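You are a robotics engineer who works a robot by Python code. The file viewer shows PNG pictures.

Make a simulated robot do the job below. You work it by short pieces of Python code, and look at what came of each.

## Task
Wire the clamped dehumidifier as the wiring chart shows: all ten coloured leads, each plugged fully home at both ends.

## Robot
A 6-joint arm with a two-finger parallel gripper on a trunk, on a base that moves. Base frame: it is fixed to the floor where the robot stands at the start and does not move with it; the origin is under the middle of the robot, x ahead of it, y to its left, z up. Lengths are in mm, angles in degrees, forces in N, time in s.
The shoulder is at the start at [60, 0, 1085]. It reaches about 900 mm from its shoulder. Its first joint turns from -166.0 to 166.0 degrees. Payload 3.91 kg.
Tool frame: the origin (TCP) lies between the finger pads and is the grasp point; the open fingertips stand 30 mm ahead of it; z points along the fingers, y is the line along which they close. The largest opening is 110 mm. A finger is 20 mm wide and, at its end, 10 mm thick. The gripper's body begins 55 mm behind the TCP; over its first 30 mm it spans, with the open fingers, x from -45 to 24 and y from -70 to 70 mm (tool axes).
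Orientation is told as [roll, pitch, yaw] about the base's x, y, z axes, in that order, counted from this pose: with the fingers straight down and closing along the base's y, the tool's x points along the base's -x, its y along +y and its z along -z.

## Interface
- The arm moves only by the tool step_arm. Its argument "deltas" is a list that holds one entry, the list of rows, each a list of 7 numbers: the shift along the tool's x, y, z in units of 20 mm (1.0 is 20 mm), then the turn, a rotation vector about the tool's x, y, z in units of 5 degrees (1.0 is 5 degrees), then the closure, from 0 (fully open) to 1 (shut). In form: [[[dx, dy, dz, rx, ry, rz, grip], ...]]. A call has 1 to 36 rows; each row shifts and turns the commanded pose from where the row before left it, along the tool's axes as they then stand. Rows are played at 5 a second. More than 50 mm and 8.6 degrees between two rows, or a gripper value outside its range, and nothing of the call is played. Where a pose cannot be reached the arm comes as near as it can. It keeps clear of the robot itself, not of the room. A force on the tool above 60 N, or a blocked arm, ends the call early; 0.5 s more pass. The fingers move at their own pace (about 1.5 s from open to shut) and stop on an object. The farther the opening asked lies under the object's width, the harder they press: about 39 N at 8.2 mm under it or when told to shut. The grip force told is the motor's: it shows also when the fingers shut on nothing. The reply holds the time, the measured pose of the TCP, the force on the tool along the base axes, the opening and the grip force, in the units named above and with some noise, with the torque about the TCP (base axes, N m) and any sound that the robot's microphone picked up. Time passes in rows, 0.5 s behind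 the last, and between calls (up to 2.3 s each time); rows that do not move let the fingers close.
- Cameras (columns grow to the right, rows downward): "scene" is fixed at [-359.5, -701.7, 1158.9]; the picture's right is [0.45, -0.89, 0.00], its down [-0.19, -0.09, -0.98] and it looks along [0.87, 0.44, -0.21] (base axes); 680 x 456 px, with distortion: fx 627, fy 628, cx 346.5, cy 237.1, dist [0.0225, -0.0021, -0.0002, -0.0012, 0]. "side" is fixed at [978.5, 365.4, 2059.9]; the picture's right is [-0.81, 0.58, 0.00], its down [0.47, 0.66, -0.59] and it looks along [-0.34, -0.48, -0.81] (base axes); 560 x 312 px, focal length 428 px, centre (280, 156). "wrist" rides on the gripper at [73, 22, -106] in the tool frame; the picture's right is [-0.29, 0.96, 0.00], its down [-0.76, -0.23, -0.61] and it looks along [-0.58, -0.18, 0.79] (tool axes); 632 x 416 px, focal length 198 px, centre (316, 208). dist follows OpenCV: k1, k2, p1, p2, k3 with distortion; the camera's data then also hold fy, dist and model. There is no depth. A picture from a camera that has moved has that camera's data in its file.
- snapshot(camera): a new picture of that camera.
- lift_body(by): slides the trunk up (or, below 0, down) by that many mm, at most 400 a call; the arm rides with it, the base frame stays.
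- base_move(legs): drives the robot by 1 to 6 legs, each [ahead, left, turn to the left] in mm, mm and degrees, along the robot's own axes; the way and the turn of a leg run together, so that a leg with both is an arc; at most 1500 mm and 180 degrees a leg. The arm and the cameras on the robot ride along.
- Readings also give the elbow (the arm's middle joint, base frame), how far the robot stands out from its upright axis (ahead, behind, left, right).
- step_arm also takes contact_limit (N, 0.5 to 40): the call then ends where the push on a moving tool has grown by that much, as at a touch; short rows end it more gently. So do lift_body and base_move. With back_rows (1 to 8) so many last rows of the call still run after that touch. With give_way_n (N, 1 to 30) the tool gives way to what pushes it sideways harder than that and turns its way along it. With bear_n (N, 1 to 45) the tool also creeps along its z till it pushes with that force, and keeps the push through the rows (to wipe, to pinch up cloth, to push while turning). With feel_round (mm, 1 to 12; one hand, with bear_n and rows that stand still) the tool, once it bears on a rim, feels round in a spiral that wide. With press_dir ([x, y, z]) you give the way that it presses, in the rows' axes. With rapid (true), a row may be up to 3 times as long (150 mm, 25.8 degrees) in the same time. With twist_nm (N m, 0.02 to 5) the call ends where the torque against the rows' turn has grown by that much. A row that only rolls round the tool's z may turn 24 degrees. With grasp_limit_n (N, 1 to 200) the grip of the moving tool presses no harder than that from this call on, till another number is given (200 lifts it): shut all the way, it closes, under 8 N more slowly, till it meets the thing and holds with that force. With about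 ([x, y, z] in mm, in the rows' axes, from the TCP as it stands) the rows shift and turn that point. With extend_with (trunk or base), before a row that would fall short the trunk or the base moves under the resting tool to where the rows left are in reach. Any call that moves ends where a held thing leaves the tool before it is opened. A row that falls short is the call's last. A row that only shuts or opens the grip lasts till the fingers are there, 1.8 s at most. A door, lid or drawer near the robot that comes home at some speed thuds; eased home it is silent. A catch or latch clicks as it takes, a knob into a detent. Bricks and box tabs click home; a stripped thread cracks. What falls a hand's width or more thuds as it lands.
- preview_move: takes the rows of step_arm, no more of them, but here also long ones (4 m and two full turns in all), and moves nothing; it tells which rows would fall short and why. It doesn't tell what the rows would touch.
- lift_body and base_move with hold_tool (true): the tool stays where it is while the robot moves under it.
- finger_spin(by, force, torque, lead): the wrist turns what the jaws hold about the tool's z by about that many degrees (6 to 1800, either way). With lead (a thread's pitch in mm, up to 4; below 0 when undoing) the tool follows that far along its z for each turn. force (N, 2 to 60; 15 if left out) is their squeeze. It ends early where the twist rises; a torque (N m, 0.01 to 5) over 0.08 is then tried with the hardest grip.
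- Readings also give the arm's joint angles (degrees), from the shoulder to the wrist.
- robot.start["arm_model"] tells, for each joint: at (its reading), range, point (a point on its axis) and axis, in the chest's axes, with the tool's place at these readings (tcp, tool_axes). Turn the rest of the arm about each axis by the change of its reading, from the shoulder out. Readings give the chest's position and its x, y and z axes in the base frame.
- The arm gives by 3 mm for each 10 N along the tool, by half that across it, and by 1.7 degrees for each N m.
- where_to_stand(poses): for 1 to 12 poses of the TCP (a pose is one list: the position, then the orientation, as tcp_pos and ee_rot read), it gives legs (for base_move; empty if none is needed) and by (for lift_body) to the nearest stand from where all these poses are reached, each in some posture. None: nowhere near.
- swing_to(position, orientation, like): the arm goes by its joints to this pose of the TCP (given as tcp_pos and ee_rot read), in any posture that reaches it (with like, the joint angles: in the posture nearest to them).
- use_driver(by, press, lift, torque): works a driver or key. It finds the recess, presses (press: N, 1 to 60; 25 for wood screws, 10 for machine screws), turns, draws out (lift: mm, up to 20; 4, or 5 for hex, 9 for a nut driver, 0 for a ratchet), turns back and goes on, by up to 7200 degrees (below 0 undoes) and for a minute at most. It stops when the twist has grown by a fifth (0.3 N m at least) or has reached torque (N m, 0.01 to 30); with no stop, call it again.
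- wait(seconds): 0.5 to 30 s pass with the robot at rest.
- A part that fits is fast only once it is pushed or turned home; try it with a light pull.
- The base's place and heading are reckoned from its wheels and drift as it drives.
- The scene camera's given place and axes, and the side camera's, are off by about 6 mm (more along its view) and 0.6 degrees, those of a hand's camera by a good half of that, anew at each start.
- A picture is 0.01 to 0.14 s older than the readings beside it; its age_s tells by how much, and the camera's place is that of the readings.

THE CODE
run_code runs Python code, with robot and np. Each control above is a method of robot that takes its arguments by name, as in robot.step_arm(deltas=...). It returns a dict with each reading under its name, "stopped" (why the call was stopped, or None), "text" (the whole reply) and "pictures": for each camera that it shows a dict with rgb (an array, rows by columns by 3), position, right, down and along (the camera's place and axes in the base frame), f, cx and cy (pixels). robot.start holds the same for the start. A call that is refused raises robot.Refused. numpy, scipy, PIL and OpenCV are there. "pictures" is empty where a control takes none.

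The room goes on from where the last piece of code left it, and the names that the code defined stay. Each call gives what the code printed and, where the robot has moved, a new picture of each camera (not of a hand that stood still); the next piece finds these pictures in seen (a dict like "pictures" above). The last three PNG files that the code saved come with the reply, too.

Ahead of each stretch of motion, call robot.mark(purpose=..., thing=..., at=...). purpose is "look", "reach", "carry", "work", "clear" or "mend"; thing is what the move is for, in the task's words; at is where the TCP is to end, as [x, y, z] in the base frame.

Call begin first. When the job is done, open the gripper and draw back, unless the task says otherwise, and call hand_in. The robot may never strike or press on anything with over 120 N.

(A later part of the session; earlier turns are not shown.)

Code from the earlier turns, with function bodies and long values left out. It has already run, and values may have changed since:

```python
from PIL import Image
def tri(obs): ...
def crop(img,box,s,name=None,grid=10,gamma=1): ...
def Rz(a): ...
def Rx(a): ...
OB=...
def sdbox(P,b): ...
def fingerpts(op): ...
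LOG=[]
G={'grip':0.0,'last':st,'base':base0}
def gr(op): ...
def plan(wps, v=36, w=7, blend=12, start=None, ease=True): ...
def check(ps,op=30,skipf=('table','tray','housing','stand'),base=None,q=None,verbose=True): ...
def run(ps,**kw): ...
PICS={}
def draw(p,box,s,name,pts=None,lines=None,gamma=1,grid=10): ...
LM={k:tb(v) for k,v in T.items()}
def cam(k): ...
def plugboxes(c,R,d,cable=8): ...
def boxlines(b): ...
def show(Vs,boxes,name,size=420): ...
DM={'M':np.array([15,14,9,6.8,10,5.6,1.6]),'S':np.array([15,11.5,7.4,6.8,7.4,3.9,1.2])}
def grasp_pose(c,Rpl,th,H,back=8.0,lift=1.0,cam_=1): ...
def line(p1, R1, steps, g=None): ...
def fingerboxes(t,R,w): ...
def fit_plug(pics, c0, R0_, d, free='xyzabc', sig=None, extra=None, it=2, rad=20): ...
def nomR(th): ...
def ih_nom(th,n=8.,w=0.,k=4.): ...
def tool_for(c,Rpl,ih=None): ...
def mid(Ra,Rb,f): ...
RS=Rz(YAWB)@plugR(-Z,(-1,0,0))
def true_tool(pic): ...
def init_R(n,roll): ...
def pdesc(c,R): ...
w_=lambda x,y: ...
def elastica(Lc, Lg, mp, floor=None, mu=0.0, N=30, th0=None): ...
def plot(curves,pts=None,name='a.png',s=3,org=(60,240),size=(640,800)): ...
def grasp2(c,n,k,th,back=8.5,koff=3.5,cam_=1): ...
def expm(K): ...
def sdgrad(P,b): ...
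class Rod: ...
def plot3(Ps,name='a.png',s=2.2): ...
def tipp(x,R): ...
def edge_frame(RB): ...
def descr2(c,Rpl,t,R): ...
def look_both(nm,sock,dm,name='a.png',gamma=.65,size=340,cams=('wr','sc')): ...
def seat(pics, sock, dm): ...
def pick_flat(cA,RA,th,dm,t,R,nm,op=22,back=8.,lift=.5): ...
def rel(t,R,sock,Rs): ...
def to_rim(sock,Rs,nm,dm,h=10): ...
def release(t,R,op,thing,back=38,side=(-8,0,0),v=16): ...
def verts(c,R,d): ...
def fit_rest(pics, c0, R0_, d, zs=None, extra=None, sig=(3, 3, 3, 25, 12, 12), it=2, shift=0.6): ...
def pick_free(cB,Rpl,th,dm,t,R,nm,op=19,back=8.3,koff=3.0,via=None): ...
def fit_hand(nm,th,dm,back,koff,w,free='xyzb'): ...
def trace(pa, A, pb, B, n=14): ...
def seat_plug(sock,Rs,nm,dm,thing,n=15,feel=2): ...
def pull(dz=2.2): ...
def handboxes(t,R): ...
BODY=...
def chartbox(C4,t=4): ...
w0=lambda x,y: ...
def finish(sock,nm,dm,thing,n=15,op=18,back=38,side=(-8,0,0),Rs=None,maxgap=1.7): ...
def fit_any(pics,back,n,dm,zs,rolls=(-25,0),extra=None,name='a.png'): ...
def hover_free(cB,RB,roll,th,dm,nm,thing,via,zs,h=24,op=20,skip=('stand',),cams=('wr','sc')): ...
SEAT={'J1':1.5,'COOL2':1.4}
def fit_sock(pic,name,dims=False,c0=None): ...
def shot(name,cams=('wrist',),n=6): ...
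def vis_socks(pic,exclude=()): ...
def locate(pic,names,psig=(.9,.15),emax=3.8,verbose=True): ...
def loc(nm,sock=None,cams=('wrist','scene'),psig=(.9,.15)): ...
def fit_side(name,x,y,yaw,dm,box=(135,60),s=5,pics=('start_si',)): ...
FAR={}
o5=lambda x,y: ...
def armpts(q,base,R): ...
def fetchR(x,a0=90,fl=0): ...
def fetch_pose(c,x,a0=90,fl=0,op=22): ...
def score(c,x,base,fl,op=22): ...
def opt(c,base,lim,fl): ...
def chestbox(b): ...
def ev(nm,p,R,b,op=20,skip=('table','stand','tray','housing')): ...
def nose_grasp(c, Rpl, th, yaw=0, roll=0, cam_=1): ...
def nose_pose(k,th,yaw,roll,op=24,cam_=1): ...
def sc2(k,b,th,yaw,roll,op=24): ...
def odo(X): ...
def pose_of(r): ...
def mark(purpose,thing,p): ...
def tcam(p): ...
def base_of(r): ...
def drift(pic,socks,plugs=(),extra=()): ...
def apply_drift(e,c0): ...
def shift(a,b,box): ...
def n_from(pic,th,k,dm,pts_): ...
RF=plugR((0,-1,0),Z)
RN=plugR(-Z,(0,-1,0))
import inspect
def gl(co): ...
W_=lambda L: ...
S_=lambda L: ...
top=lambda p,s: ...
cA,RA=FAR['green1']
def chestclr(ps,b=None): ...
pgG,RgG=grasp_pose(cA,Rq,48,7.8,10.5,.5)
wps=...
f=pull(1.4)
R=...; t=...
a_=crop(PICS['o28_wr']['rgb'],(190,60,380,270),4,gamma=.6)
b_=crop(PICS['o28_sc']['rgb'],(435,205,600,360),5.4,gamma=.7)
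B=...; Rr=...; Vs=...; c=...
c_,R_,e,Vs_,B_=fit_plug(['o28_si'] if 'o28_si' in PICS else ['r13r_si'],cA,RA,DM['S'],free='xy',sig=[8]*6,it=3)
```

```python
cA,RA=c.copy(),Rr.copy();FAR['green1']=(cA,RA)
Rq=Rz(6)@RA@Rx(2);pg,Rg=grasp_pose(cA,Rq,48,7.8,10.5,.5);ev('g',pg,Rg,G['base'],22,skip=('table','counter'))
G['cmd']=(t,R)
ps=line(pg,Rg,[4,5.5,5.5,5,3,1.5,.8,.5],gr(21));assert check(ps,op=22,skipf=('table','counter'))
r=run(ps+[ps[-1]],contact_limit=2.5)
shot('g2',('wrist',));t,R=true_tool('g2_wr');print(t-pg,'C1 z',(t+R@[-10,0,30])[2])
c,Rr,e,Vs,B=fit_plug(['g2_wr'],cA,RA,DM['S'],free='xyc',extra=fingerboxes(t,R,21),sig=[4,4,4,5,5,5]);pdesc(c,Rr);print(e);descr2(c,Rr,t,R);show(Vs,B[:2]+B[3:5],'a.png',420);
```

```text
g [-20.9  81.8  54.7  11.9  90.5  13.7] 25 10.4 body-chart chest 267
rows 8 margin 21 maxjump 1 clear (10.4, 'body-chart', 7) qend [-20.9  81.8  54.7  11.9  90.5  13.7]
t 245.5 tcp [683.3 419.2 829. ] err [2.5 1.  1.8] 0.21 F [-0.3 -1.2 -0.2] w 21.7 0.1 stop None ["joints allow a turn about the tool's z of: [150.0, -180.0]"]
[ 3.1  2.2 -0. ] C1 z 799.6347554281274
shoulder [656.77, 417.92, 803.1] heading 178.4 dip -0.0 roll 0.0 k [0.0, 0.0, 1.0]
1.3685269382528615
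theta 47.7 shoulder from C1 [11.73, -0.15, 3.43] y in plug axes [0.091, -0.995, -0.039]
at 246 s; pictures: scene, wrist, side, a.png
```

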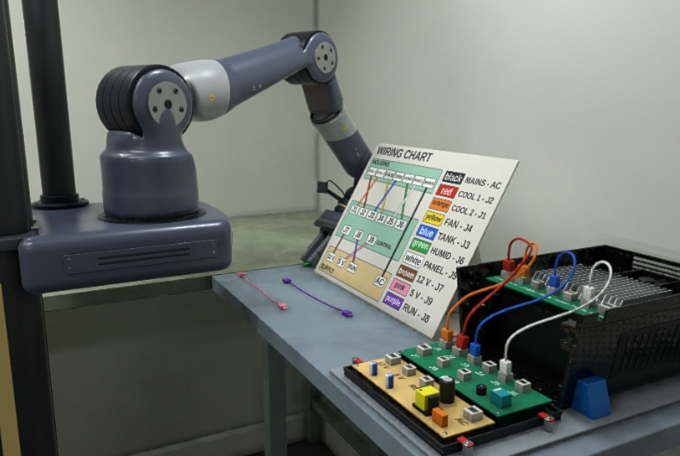

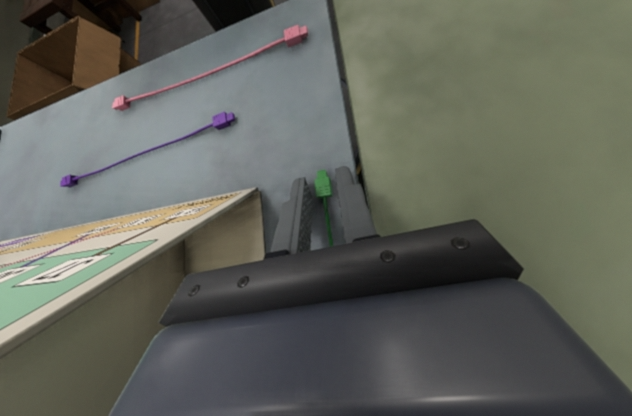

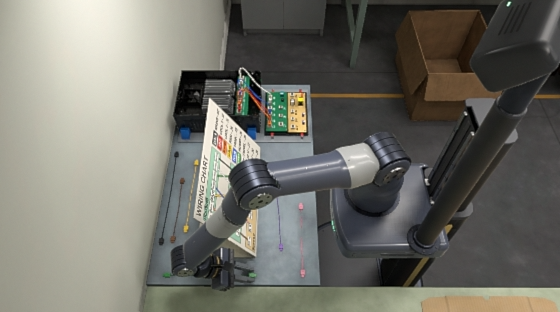

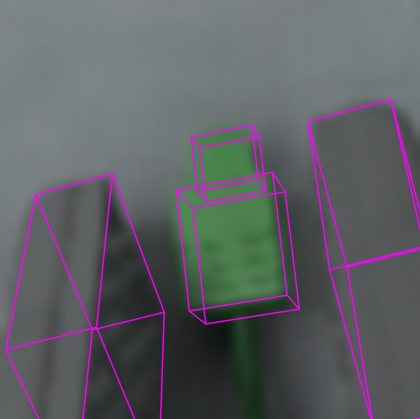

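```python
G['cmd']=(t,R);p_=t+1.0*Rr[:,0]
r=run([(p_-[0,0,d_],R,gr(21)) for d_ in(.5,1,1.5,2,2.5)],contact_limit=2.0)
p0_,R_=G['cmd'];up=[0,0,.4] if r['stopped'] else [0,0,0]
r=run([(p0_+up,R_,1.0)]*2)
shot('g3',('wrist','scene'));t,R=true_tool('g3_wr');G['cmd']=(t,R)
c0=t+R@ih_nom(48,10.7,0,3.5)[0]
c,Rr,e,Vs,B=fit_plug(['g3_wr'],c0,R@nomR(48),DM['S'],free='xy',extra=fingerboxes(t,R,r['gripper_width']-.6));print('fit',c,round(e,2),'C1 z',round((t+R@[-10,0,30])[2],1))
IH=descr2(c,Rr,t,R);show(Vs,B[:2]+B[3:5],'a.png',400);
```

```text
t 246.8 tcp [682.1 418.6 828.3] err [-0.8 -1.8  3.7] 0.04 F [ 0.3  0.5 -0.1] w 21.7 0.1 stop stopped in row 4: the force on the tool changed by as much as was asked; the commanded pose now lies on the row's line, as far along as the tool got ["joints allow a turn about the tool's z of: [150.0, -180.0]", "stopped in row 4: the force on the tool changed by as much as was asked; the commanded pose now lies on the row's line, as far along as the tool got"]
t 247.5 tcp [682.1 419.6 828.6] err [ 0.   1.  -0.1] 0.28 F [-0.1 -0.7  0.6] w 10.9 39.4 stop None ["joints allow a turn about the tool's z of: [150.0, -180.0]"]
fit [655.3 416.6 804.3] 1.67 C1 z 800.8
theta 48.0 shoulder from C1 [11.44, -0.54, 3.5] y in plug axes [0.0, -1.0, 0.0]
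at 248 s; pictures: scene, wrist, side, a.png
```

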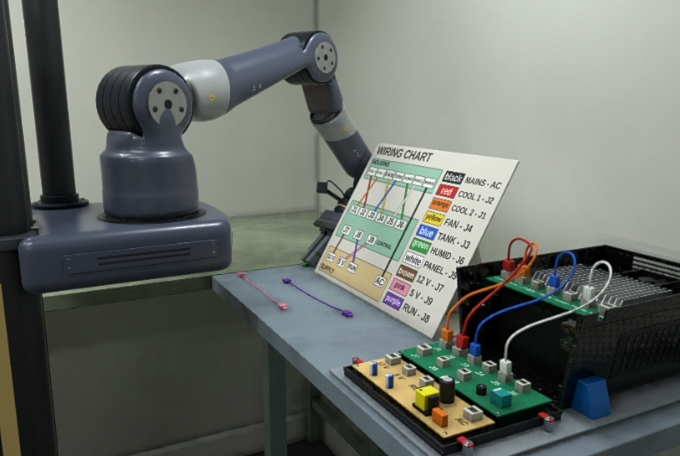

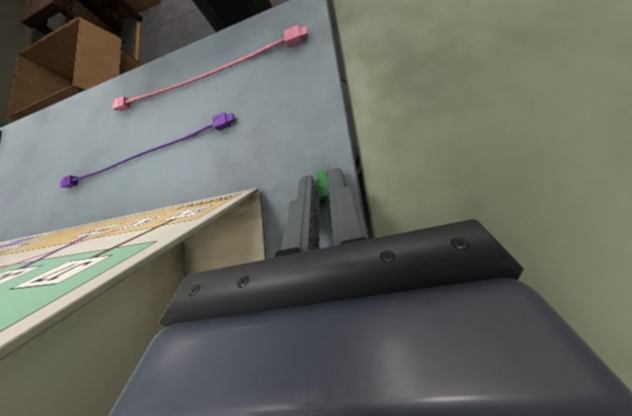

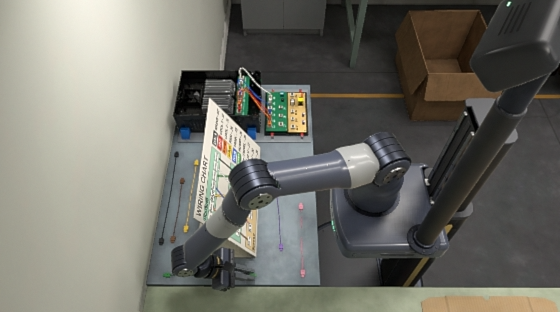

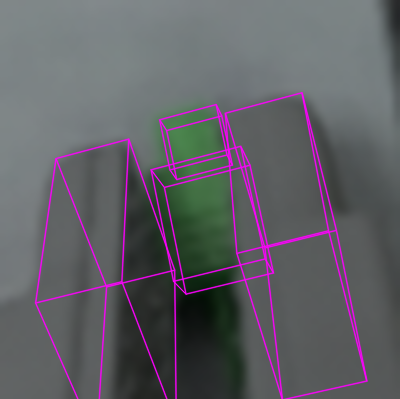

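```python
IH=ih_nom(48,11.2,0,3.4)
c,Rp=t+R@IH[0],R@IH[1]
W=[(c+[-14,1,22],Rp),((590,412,930),Rp),((548,402,1022),Rz(10)@Rp),((545,385,1032),mid(Rp,RF,.6)),((545,330,1032),RF),((548,150,1022),mid(RF,RN,.4)),((552,-20,1010),mid(RF,RN,.85)),((555,-100,1005),RN)]
ps=plan([tool_for(a,b)+(1.0,) for a,b in W],v=30,w=6,blend=22)
ok=check(ps,op=11,skipf=('table','counter'));print(chestclr(ps))
if ok:
    mark('carry','green lead',tool_for(LM['J6'],RS)[0]);r=run(ps+[ps[-1]])
    shot('g4',('wrist','scene','side'))
```

```text
rows 40 margin 15 maxjump 17 clear (9.6, 'body-chart', 2) qend [  63.5   53.8   67.8   17.9   96.8 -157. ]
99
t 255.9 tcp [ 550.7  -37.2 1038.3] err [-1.4 -0.2 -3.1] 0.39 F [-1.  -0.1  0.1] w 10.9 39.2 stop None ["joints allow a turn about the tool's z of: [320.0, -10.0]"]
t 257.4 tcp [ 552.8 -126.1 1029.9] err [-2.2 -2.  -1.9] 0.47 F [ 0.9  0.8 -0.5] w 10.4 38.8 stop None ["joints allow a turn about the tool's z of: [330.0, -10.0]"]
at 260 s; pictures: scene, wrist, side
```

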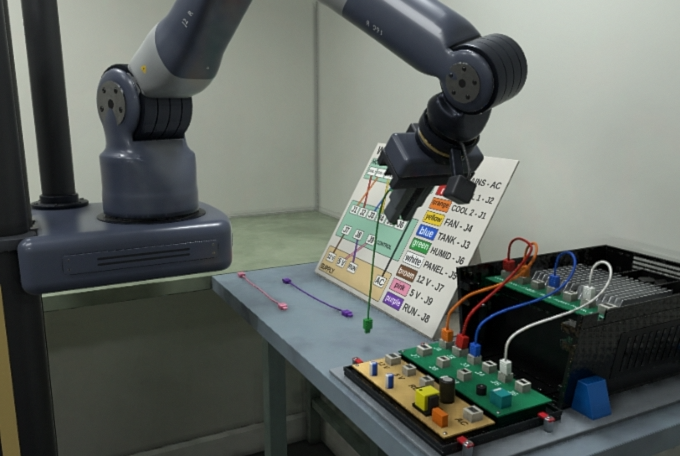

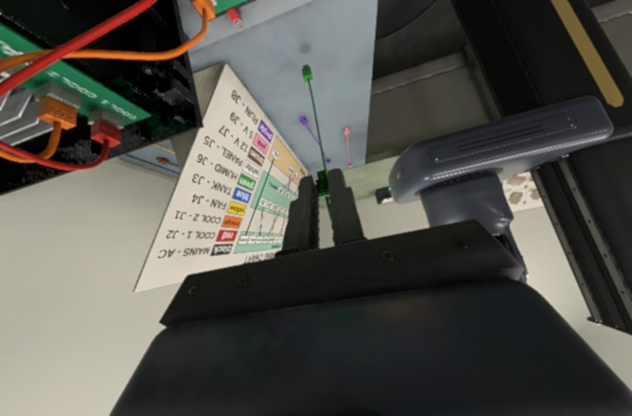

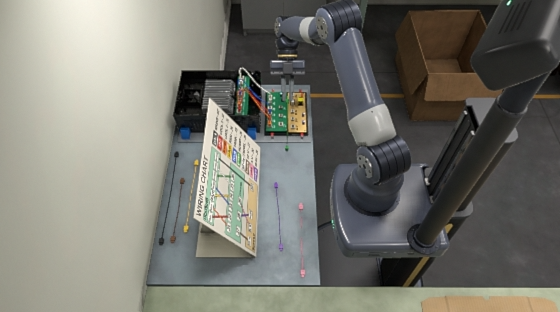

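```python
print(tri([(cam('g4_wr'),307,73),(cam('g4_sc'),367.5,325),(cam('g4_si'),286.5,149.5)]))
print(tri([(cam('g4_wr'),305.5,66),(cam('g4_sc'),367,333)]))
t,R=true_tool('g4_wr');print(t+R@IH[0])
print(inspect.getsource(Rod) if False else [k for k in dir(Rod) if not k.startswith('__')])
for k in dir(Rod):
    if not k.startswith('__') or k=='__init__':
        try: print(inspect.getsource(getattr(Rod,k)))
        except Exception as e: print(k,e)
Image.fromarray(np.hstack([crop(PICS['g4_sc']['rgb'],(340,165,440,345),4),crop(PICS['g4_wr']['rgb'],(20,80,140,170),8,gamma=.7)])).save('a.png')
```

```text
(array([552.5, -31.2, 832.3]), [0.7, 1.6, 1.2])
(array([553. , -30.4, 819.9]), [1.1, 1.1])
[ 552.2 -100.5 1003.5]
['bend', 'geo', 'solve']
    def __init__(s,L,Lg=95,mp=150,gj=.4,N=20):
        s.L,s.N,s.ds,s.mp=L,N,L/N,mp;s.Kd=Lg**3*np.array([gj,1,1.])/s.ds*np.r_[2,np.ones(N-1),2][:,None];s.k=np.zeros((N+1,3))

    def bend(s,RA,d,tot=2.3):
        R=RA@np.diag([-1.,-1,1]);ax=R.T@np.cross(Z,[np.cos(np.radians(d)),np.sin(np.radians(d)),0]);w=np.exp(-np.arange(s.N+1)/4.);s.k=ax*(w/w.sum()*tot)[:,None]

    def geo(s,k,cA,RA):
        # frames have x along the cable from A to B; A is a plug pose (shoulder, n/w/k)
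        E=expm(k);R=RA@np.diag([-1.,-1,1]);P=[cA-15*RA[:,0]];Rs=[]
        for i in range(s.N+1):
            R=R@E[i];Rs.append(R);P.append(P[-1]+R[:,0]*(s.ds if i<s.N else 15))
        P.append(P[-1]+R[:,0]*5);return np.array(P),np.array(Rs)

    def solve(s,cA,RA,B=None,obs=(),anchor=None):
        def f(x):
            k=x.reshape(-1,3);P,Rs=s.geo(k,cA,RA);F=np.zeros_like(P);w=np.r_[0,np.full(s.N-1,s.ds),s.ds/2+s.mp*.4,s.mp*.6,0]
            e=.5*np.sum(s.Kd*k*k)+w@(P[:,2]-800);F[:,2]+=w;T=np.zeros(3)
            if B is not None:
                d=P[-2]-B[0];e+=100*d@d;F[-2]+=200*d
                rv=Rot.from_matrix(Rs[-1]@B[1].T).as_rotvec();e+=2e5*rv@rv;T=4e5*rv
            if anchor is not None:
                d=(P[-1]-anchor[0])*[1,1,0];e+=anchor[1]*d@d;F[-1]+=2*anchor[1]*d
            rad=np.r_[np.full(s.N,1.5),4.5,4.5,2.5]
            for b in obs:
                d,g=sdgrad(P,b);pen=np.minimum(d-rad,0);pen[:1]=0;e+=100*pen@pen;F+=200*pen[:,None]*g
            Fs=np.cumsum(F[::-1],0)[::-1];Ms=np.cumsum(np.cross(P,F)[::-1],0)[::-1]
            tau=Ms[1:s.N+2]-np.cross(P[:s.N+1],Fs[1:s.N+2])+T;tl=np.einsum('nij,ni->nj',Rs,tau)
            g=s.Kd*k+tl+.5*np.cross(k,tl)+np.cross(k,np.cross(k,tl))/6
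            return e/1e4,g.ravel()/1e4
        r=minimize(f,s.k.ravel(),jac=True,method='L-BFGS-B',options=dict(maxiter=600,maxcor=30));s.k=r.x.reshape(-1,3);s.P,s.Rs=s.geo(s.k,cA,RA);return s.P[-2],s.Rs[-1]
at 260 s; pictures: a.png
```

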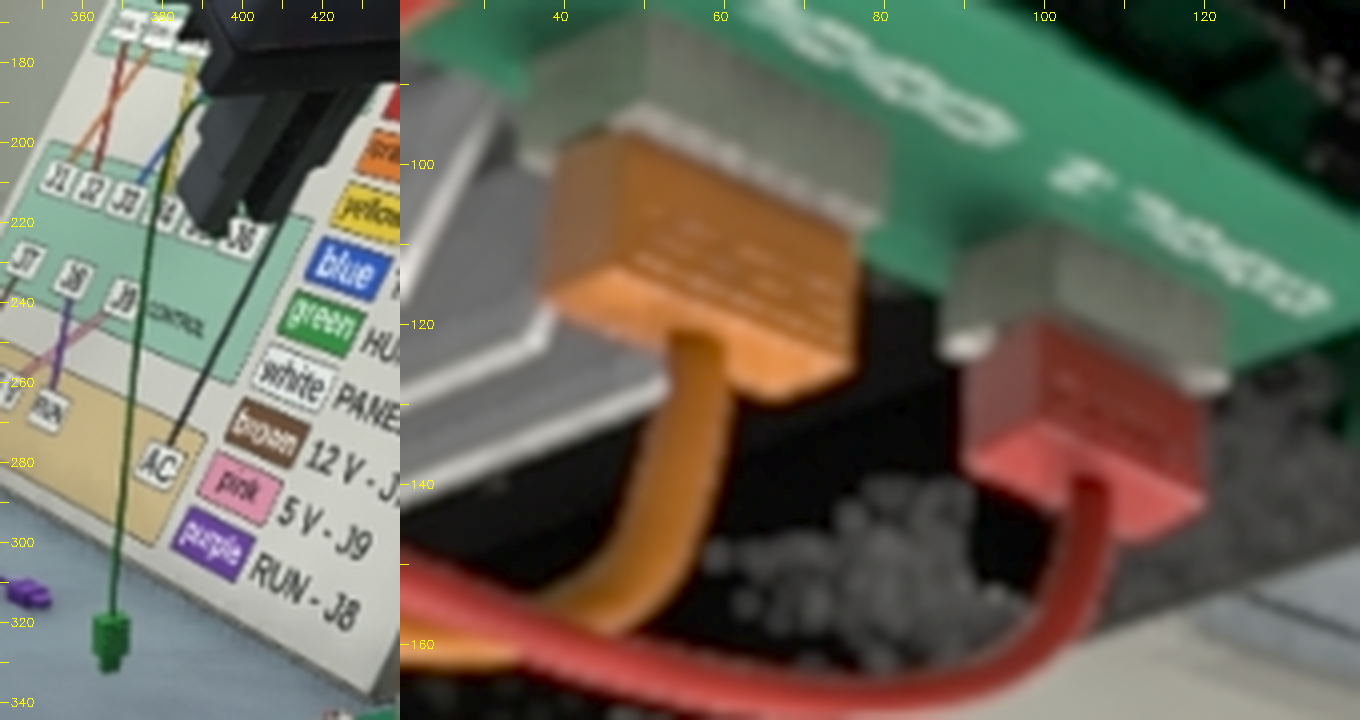

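```python
t,R=true_tool('g4_wr');G['cmd']=(t,R)
W=[((555,-122,984),RN),((560,-190,945),RN),((568,-245,903),mid(RN,RS,.2)),((588,-278,880),mid(RN,RS,.8)),(LM['J6']+[-2,0,26],RS)]
ps=plan([tool_for(a,b)+(1.0,) for a,b in W],v=22,w=6,blend=16)
ok=check(ps,op=11,skipf=('table',));print(chestclr(ps))
if ok:
    r=run(ps+[ps[-1]])
    t,R=loc('g5','J6',('wrist','scene','side'));rel(t,R,'J6',RS);G['cmd']=(t,R);look_both('g5','J6',DM['S'])
```

```text
rows 23 margin 11 maxjump 5 clear (34.0, 'finger-tray', 22) qend [  74.9   67.9   69.8   60.6   47.5 -118.9]
204
t 264.4 tcp [ 587.7 -285.9  888.8] err [ 0.7  0.  -1.2] 0.32 F [-0.3 -0.2 -0.3] w 11.0 39.0 stop None ["joints allow a turn about the tool's z of: [290.0, -50.0]"]
pose error [-0.42, -0.05, -1.2, 0.06, -0.06, -0.06] n 9 of 9 res [0.7, 0.7, 0.3, 0.0, 0.8, 0.0, 0.1, 0.2, 0.1]
J6 plug - socket [-2.59, 0.17, 23.76] [ 0.2 -0.2 -0.2]
at 264 s; pictures: scene, wrist, side, a.png
```

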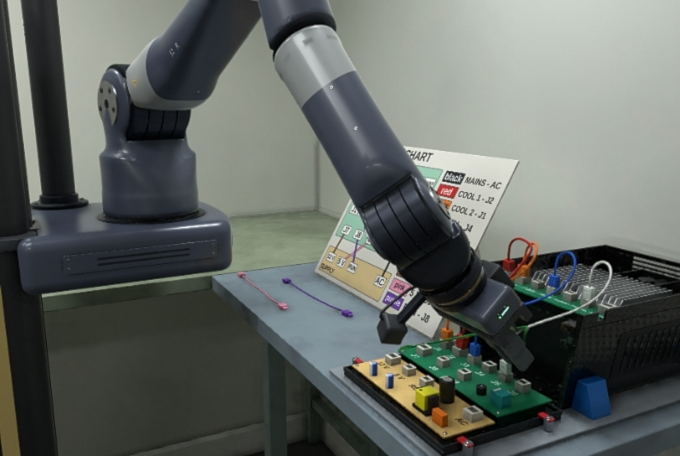

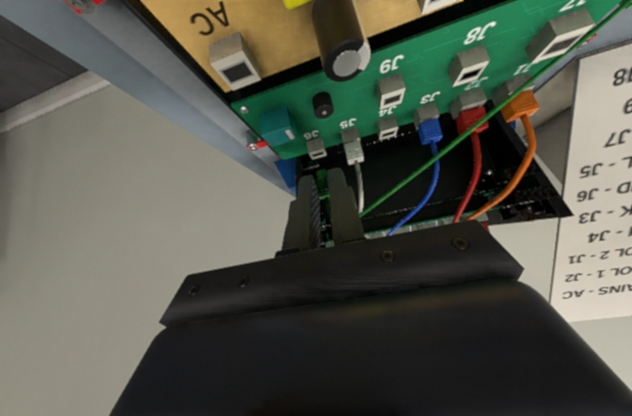

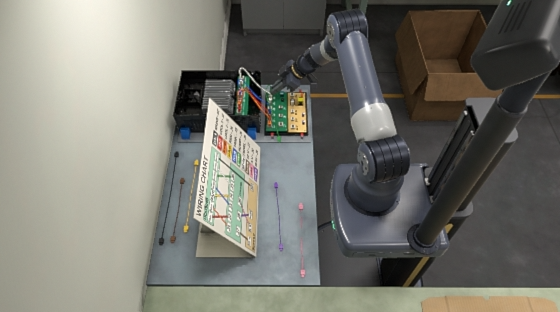

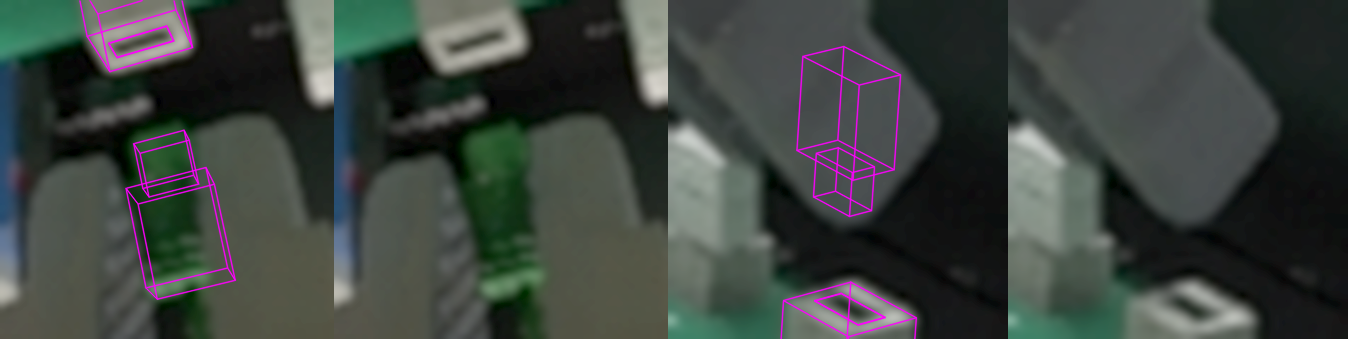

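```python
IH=ih_nom(48,11.7,0,3.4)
def release(t,R,op,thing,back=38,side=(-8,0,0),v=14,via=None):
    p1=t-back*R[:,2]+np.array(side,float);mark('clear',thing,p1)
    run([(t,R,G['grip']),(t,R,gr(op))])
    W=[(t+np.array(x,float),R) for x in (via or [])]+[(p1,R)]
    return run([(a,b,gr(op)) for a,b,c in plan(W,v=v,start=(t,R),blend=4)],contact_limit=2.5)
r=to_rim('J6',RS,'g6',DM['S'],h=10)
```

```text
t 265.6 tcp [ 590.4 -287.1  874.9] err [ 1.4 -1.3  0.4] 0.47 F [-0.2  0.1  0.7] w 11.0 39.4 stop None ["joints allow a turn about the tool's z of: [290.0, -50.0]"]
pose error [-1.0, -0.13, 0.09, 0.07, -0.02, 0.04] n 9 of 9 res [0.4, 0.7, 0.4, 0.0, 0.7, 0.1, 0.1, 0.1, 0.1]
J6 plug - socket [1.03, -0.74, 10.64] [-0.2  0.1 -0.1]
at 266 s; pictures: scene, wrist, side, a.png
```

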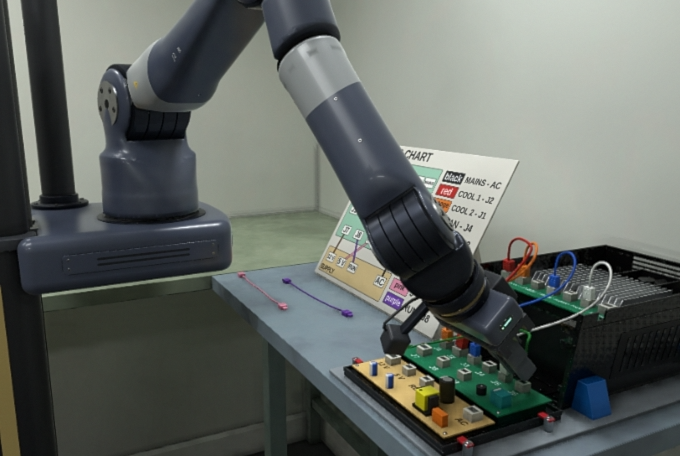

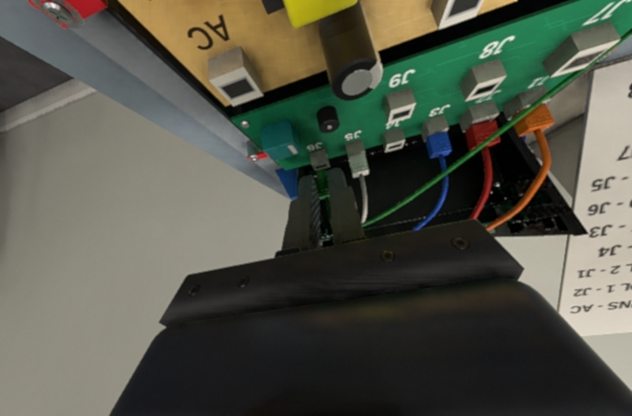

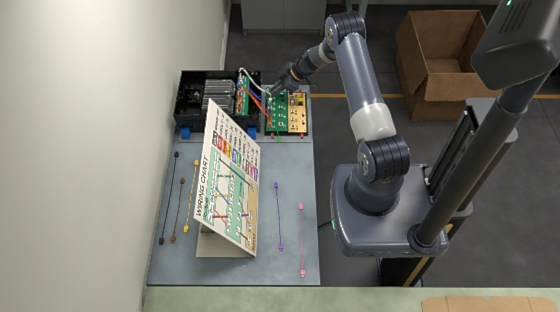

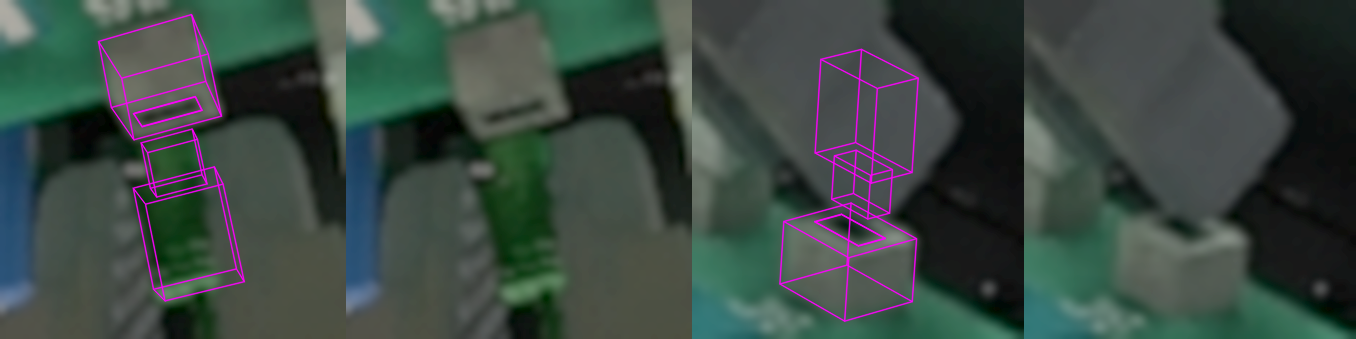

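```python
ok=finish('J6','g7',DM['S'],'green lead',n=18,op=17,back=40,side=(-10,0,0),maxgap=1.8)
print(ok)
```

```text
t 267.1 tcp [ 589.4 -286.5  871.7] err [ 0.4 -0.6  1.2] 0.37 F [2.7 1.2 1.6] w 11.0 38.7 stop None ["joints allow a turn about the tool's z of: [290.0, -50.0]"]
t 270.4 tcp [ 588.  -286.4  863.2] err [-1.  -0.5 -7.3] 2.93 F [-0.1  3.   1.6] w 11.0 38.7 stop stopped in row 3: it sank and bears again, or is held from two sides; the commanded pose is now the measured one ['mean force: [1.49, 0.37, 8.46]', "joints allow a turn about the tool's z of: [290.0, -50.0]", 'the tool went since the first touch: [-1.0, 0.5, -6.7]', 'heard: snap', 'stopped in row 3: it sank and bears again, or is held from two sides; the commanded pose is now the measured one']
pose error [-1.33, 1.06, -0.47, 0.04, -0.02, -0.05] n 10 of 10 res [0.5, 1.1, 0.5, 0.0, 0.5, 0.2, 0.1, 0.4, 0.1, 0.0]
J6 plug - socket [-0.06, -0.26, -0.31] [ 0.7 -2.7  0.9]
t 271.6 tcp [ 588.2 -286.5  863.6] err [ 0.5  0.3 -1.8] 0.44 F [-1.3  2.7 -3.7] w 11.0 39.1 stop None ['mean force: [0.95, 1.9, -3.47]', "joints allow a turn about the tool's z of: [290.0, -50.0]"]
pull force [0.95, 1.9, -3.47]
t 272.5 tcp [ 588.5 -287.9  864.4] err [ 0.9 -1.   0.7] 0.25 F [-0.1 -0.3 -0.1] w 16.8 0.0 stop None ["joints allow a turn about the tool's z of: [290.0, -50.0]"]
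t 274.8 tcp [ 549.8 -286.1  892.8] err [0.3 1.4 0.7] 0.25 F [-0.1  0.2  0.6] w 16.8 0.0 stop None ["joints allow a turn about the tool's z of: [290.0, -40.0]"]
pose error [-1.2, 0.6, -1.04, -0.1, 0.0, -0.0] n 8 of 12 res [0.3, 0.5, 0.4, 0.2, 0.3, 0.4, 3.4, 0.2]
seat -0.25 -0.25
True
at 275 s; pictures: scene, wrist, side, b.png
```

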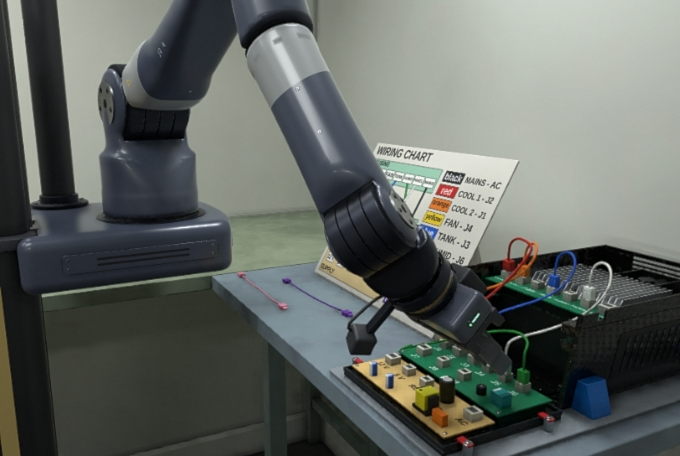

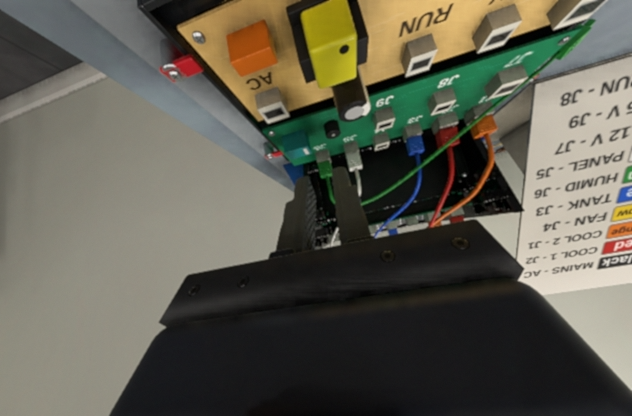

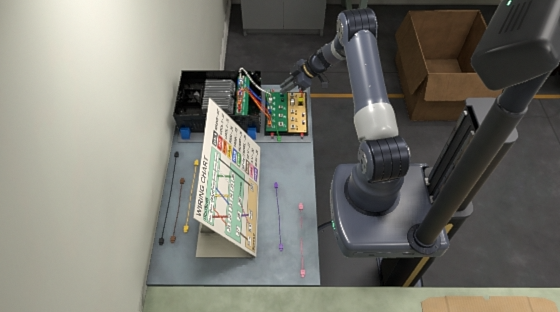

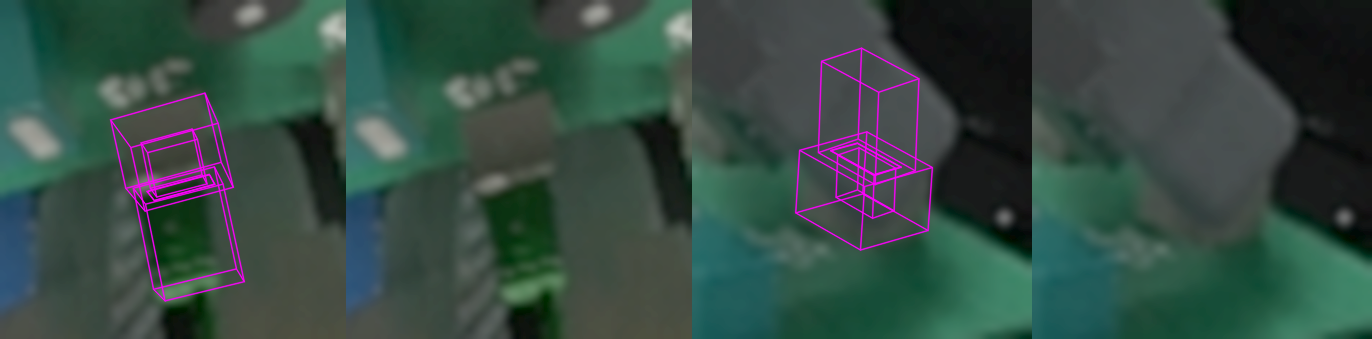

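```python
SEAT['J6']=0.
ims=[crop(PICS['g7r_wr']['rgb'],(535,10,615,90),6,gamma=.8),crop(PICS['g7r_sc']['rgb'],(370,325,430,385),8,gamma=.8),crop(PICS['g7r_si']['rgb'],(259,118,299,158),12,gamma=.8)]
Image.fromarray(np.hstack(ims)).save('a.png')
crop(PICS['g7r_wr']['rgb'],(300,80,520,260),5,'b.png',gamma=.7);
```

```text
at 275 s; pictures: a.png, b.png
```

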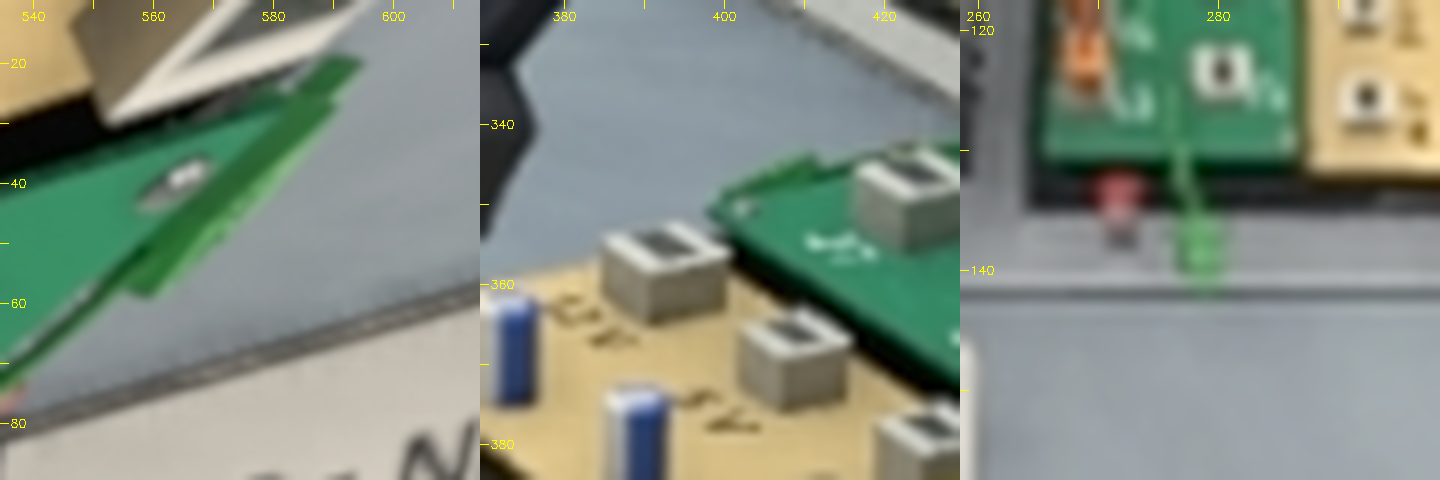

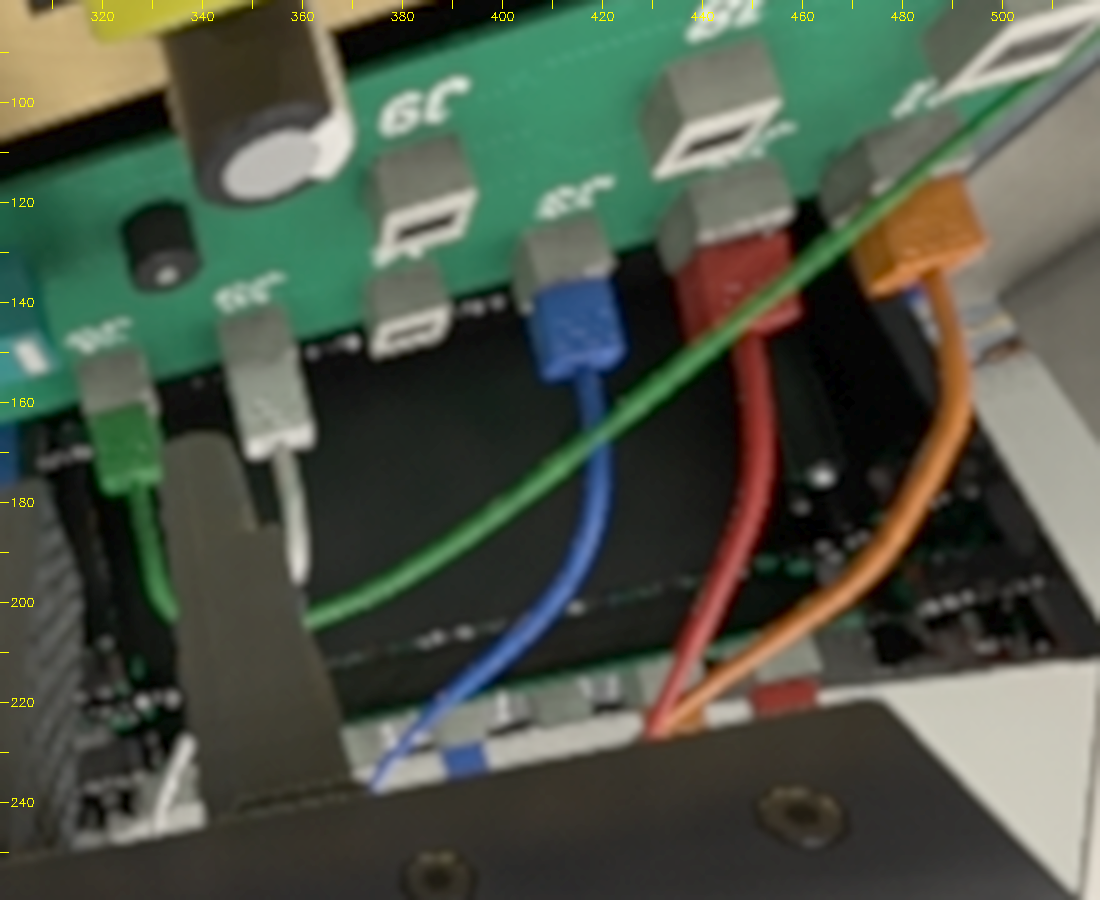

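```python
b_,e1=tri([(cam('g7r_wr'),556,54),(cam('g7r_si'),278,135.5),(cam('g7r_sc'),412,347)])
n_,e2=tri([(cam('g7r_wr'),590,20),(cam('g7r_si'),279,142)])
print(b_,e1,n_,e2,np.linalg.norm(n_-b_))
ex=[(np.array([590.,-222,826.2]),np.array([37,99,.8]),np.eye(3))]
cB,RB=fit_any(['g7r_wr','g7r_si'],b_,n_-b_,DM['S'],None,rolls=(-50,-20,10,40))
```

```text
[ 581.8 -104.5  818.8] [0.8, 0.5, 1.3] [577.  -84.  805.3] [0.9, 0.9] 25.048990388287233
4.33 shoulder [580.42, -90.37, 808.5] heading 114.6 dip 27.6 roll -13.9 k [-0.41, 0.31, 0.86]
4.65 shoulder [579.9, -88.54, 807.17] heading 111.7 dip 30.5 roll -12.2 k [-0.38, 0.38, 0.84]
3.79 shoulder [578.71, -92.63, 810.96] heading 104.3 dip 32.1 roll 10.2 k [0.04, 0.55, 0.83]
3.11 shoulder [581.11, -92.5, 809.13] heading 109.4 dip 25.8 roll 55.1 k [0.69, 0.51, 0.52]
at 275 s; pictures: a.png
```

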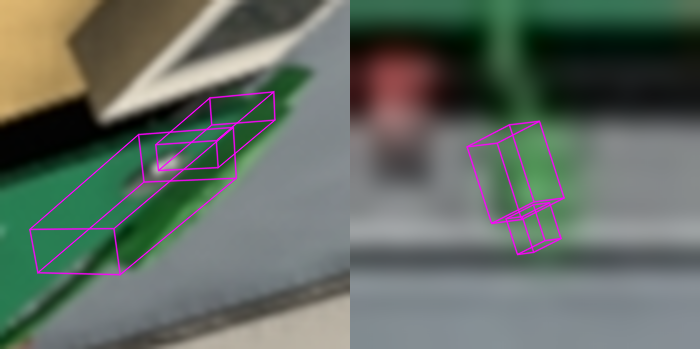

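```python
nB=np.array([np.cos(np.radians(105))*np.cos(np.radians(32)),np.sin(np.radians(105))*np.cos(np.radians(32)),-np.sin(np.radians(32))])
RB=init_R(nB,-10);cB=np.array([577,-91,810.])
cB2,RB2=hover_free(cB,RB,0,48,DM['S'],'g8','green lead',[((548,-255,925),.15),((562,-160,915),.75)],804.2,h=34,op=19,skip=('table',),cams=('wr',))
crop(PICS['g8_wr']['rgb'],(270,130,380,230),8,'b.png',gamma=.8);
```

```text
rows 15 margin 50 maxjump 12 clear (13.7, 'body-hwallL', 14) qend [57.  58.4 85.2 14.9 50.9  1.2]
t 278.3 tcp [ 576.3 -106.   880.9] err [ 2.2 -1.6  1.2] 0.18 F [ 0.2 -0.4  0. ] w 18.5 0.1 stop None ["joints allow a turn about the tool's z of: [170.0, -170.0]"]
shoulder [579.63, -89.83, 810.0] heading 106.5 dip 32.9 roll -5.3 k [-0.24, 0.49, 0.84]
1.21
at 278 s; pictures: scene, wrist, side, a.png, b.png
```

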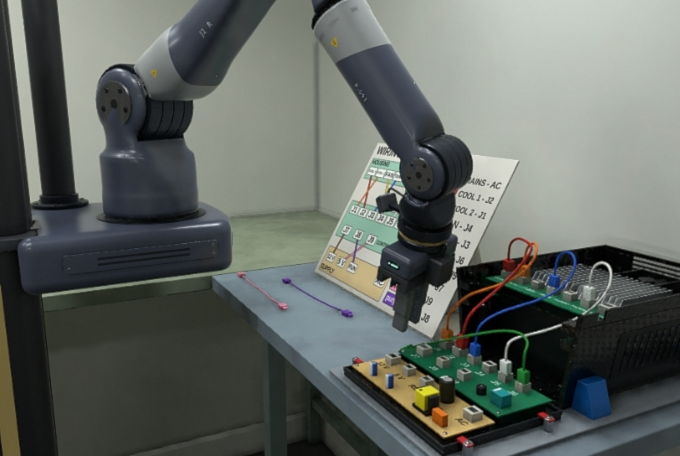

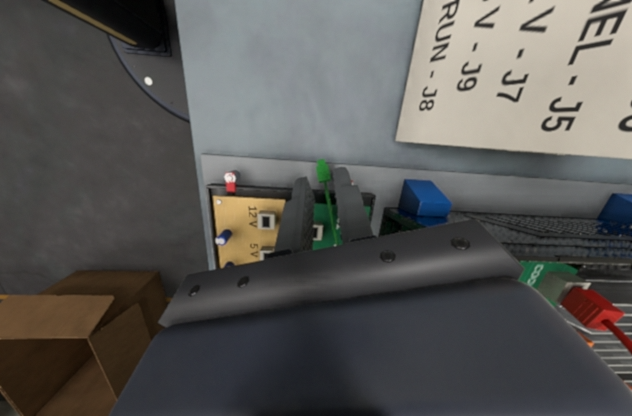

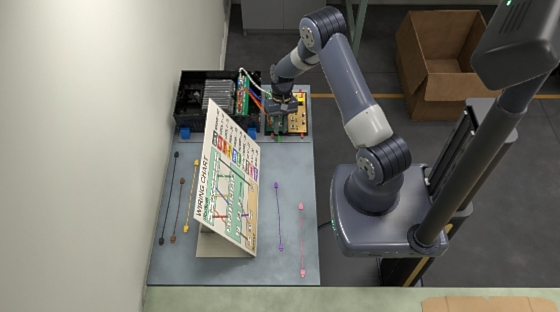

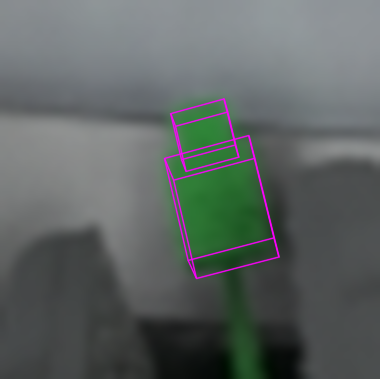

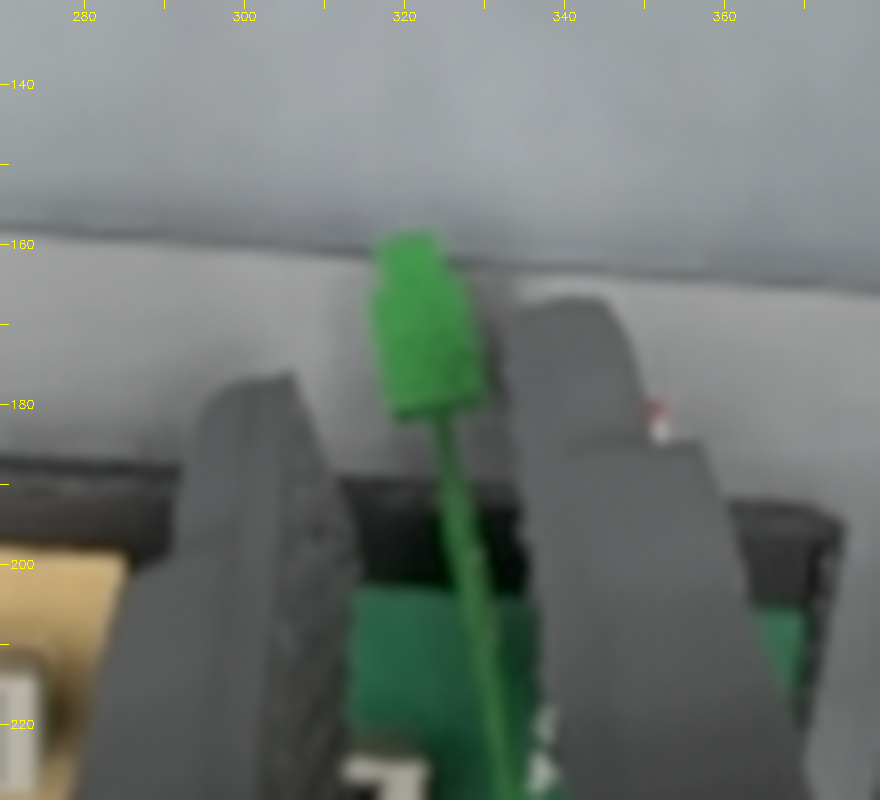

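```python
t,R=locate('g8_wr',['12V','5V'])
cB2,RB2,e,Vs,B=fit_rest(['g8_wr'],cB2,RB2,DM['S'],804.2,fingerboxes(t,R,18.5),sig=(2,2,2,12,8,8));pdesc(cB2,RB2)
L=[l for b in plugboxes(cB2,RB2,DM['S'])[:2] for l in boxlines(b)]
Lc=[l for k in('clampL1','clampL2') for l in boxlines(OB[k])]
Image.fromarray(np.hstack([draw(cam('g7r_wr'),(535,10,615,90),6,None,lines=L),draw(cam('g8_sc'),(380,325,440,385),8,None,lines=L+Lc),draw(cam('g8_si'),(259,118,299,158),12,None,lines=L+Lc)])).save('a.png')
draw(cam('g8_wr'),(200,140,400,240),6,'b.png',lines=L+Lc)
for th,back in((48,10),(44,10.5),(52,9.5),(40,11.5)):
    pg,Rg=grasp2(cB2,RB2[:,0],RB2[:,2],th,back,2.5)
    F=fingerpts(17)@Rg.T+pg
    print(th,{k:round(sdbox(F,OB[k]).min(),1) for k in('clampL1','tray','plate')},round(sdbox(BODY@Rg.T+pg,OB['hwallL']).min(),1))
```

```text
pose error [-0.99, 0.05, 0.1, -0.0, 0.02, -0.01] n 1 of 2 res [0.1]
shoulder [578.65, -89.81, 809.93] heading 106.7 dip 33.9 roll -5.5 k [-0.25, 0.5, 0.83]
Traceback (most recent call last):
  File "code128", line 5, in <module>
    Image.fromarray(np.hstack([draw(cam('g7r_wr'),(535,10,615,90),6,None,lines=L),draw(cam('g8_sc'),(380,325,440,385),8,None,lines=L+Lc),draw(cam('g8_si'),(259,118,299,158),12,None,lines=L+Lc)])).save('a.png')
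                                                                                                                                              ~~~^^^^^^^^^
  File "code14", line 2, in cam
    def cam(k): return corr(PICS[k],CAL[k[-2:]],PE.get(k))
                            ~~~~^^^
KeyError: 'g8_si'
at 278 s; pictures: none, as the robot has not moved
```

```python
Image.fromarray(np.hstack([draw(cam('g7r_wr'),(535,10,615,90),6,None,lines=L),draw(cam('g8_sc'),(380,325,440,385),8,None,lines=L+Lc),draw(cam('g7r_si'),(259,118,299,158),12,None,lines=L+Lc)])).save('a.png')
draw(cam('g8_wr'),(200,140,400,240),6,'b.png',lines=L+Lc)
for th,back in((48,10),(44,10.5),(52,9.5),(40,11.5)):
    pg,Rg=grasp2(cB2,RB2[:,0],RB2[:,2],th,back,2.5)
    F=fingerpts(17)@Rg.T+pg
    print(th,{k:round(sdbox(F,OB[k]).min(),1) for k in('clampL1','tray','plate')},round(sdbox(BODY@Rg.T+pg,OB['hwallL']).min(),1))
```

```text
48 {'clampL1': np.float64(4.4), 'tray': np.float64(6.6), 'plate': np.float64(7.7)} 3.4
44 {'clampL1': np.float64(4.8), 'tray': np.float64(7.5), 'plate': np.float64(7.9)} 5.5
52 {'clampL1': np.float64(4.0), 'tray': np.float64(5.7), 'plate': np.float64(7.4)} 2.7
40 {'clampL1': np.float64(4.9), 'tray': np.float64(8.1), 'plate': np.float64(8.5)} 8.1
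at 278 s; pictures: a.png, b.png
```

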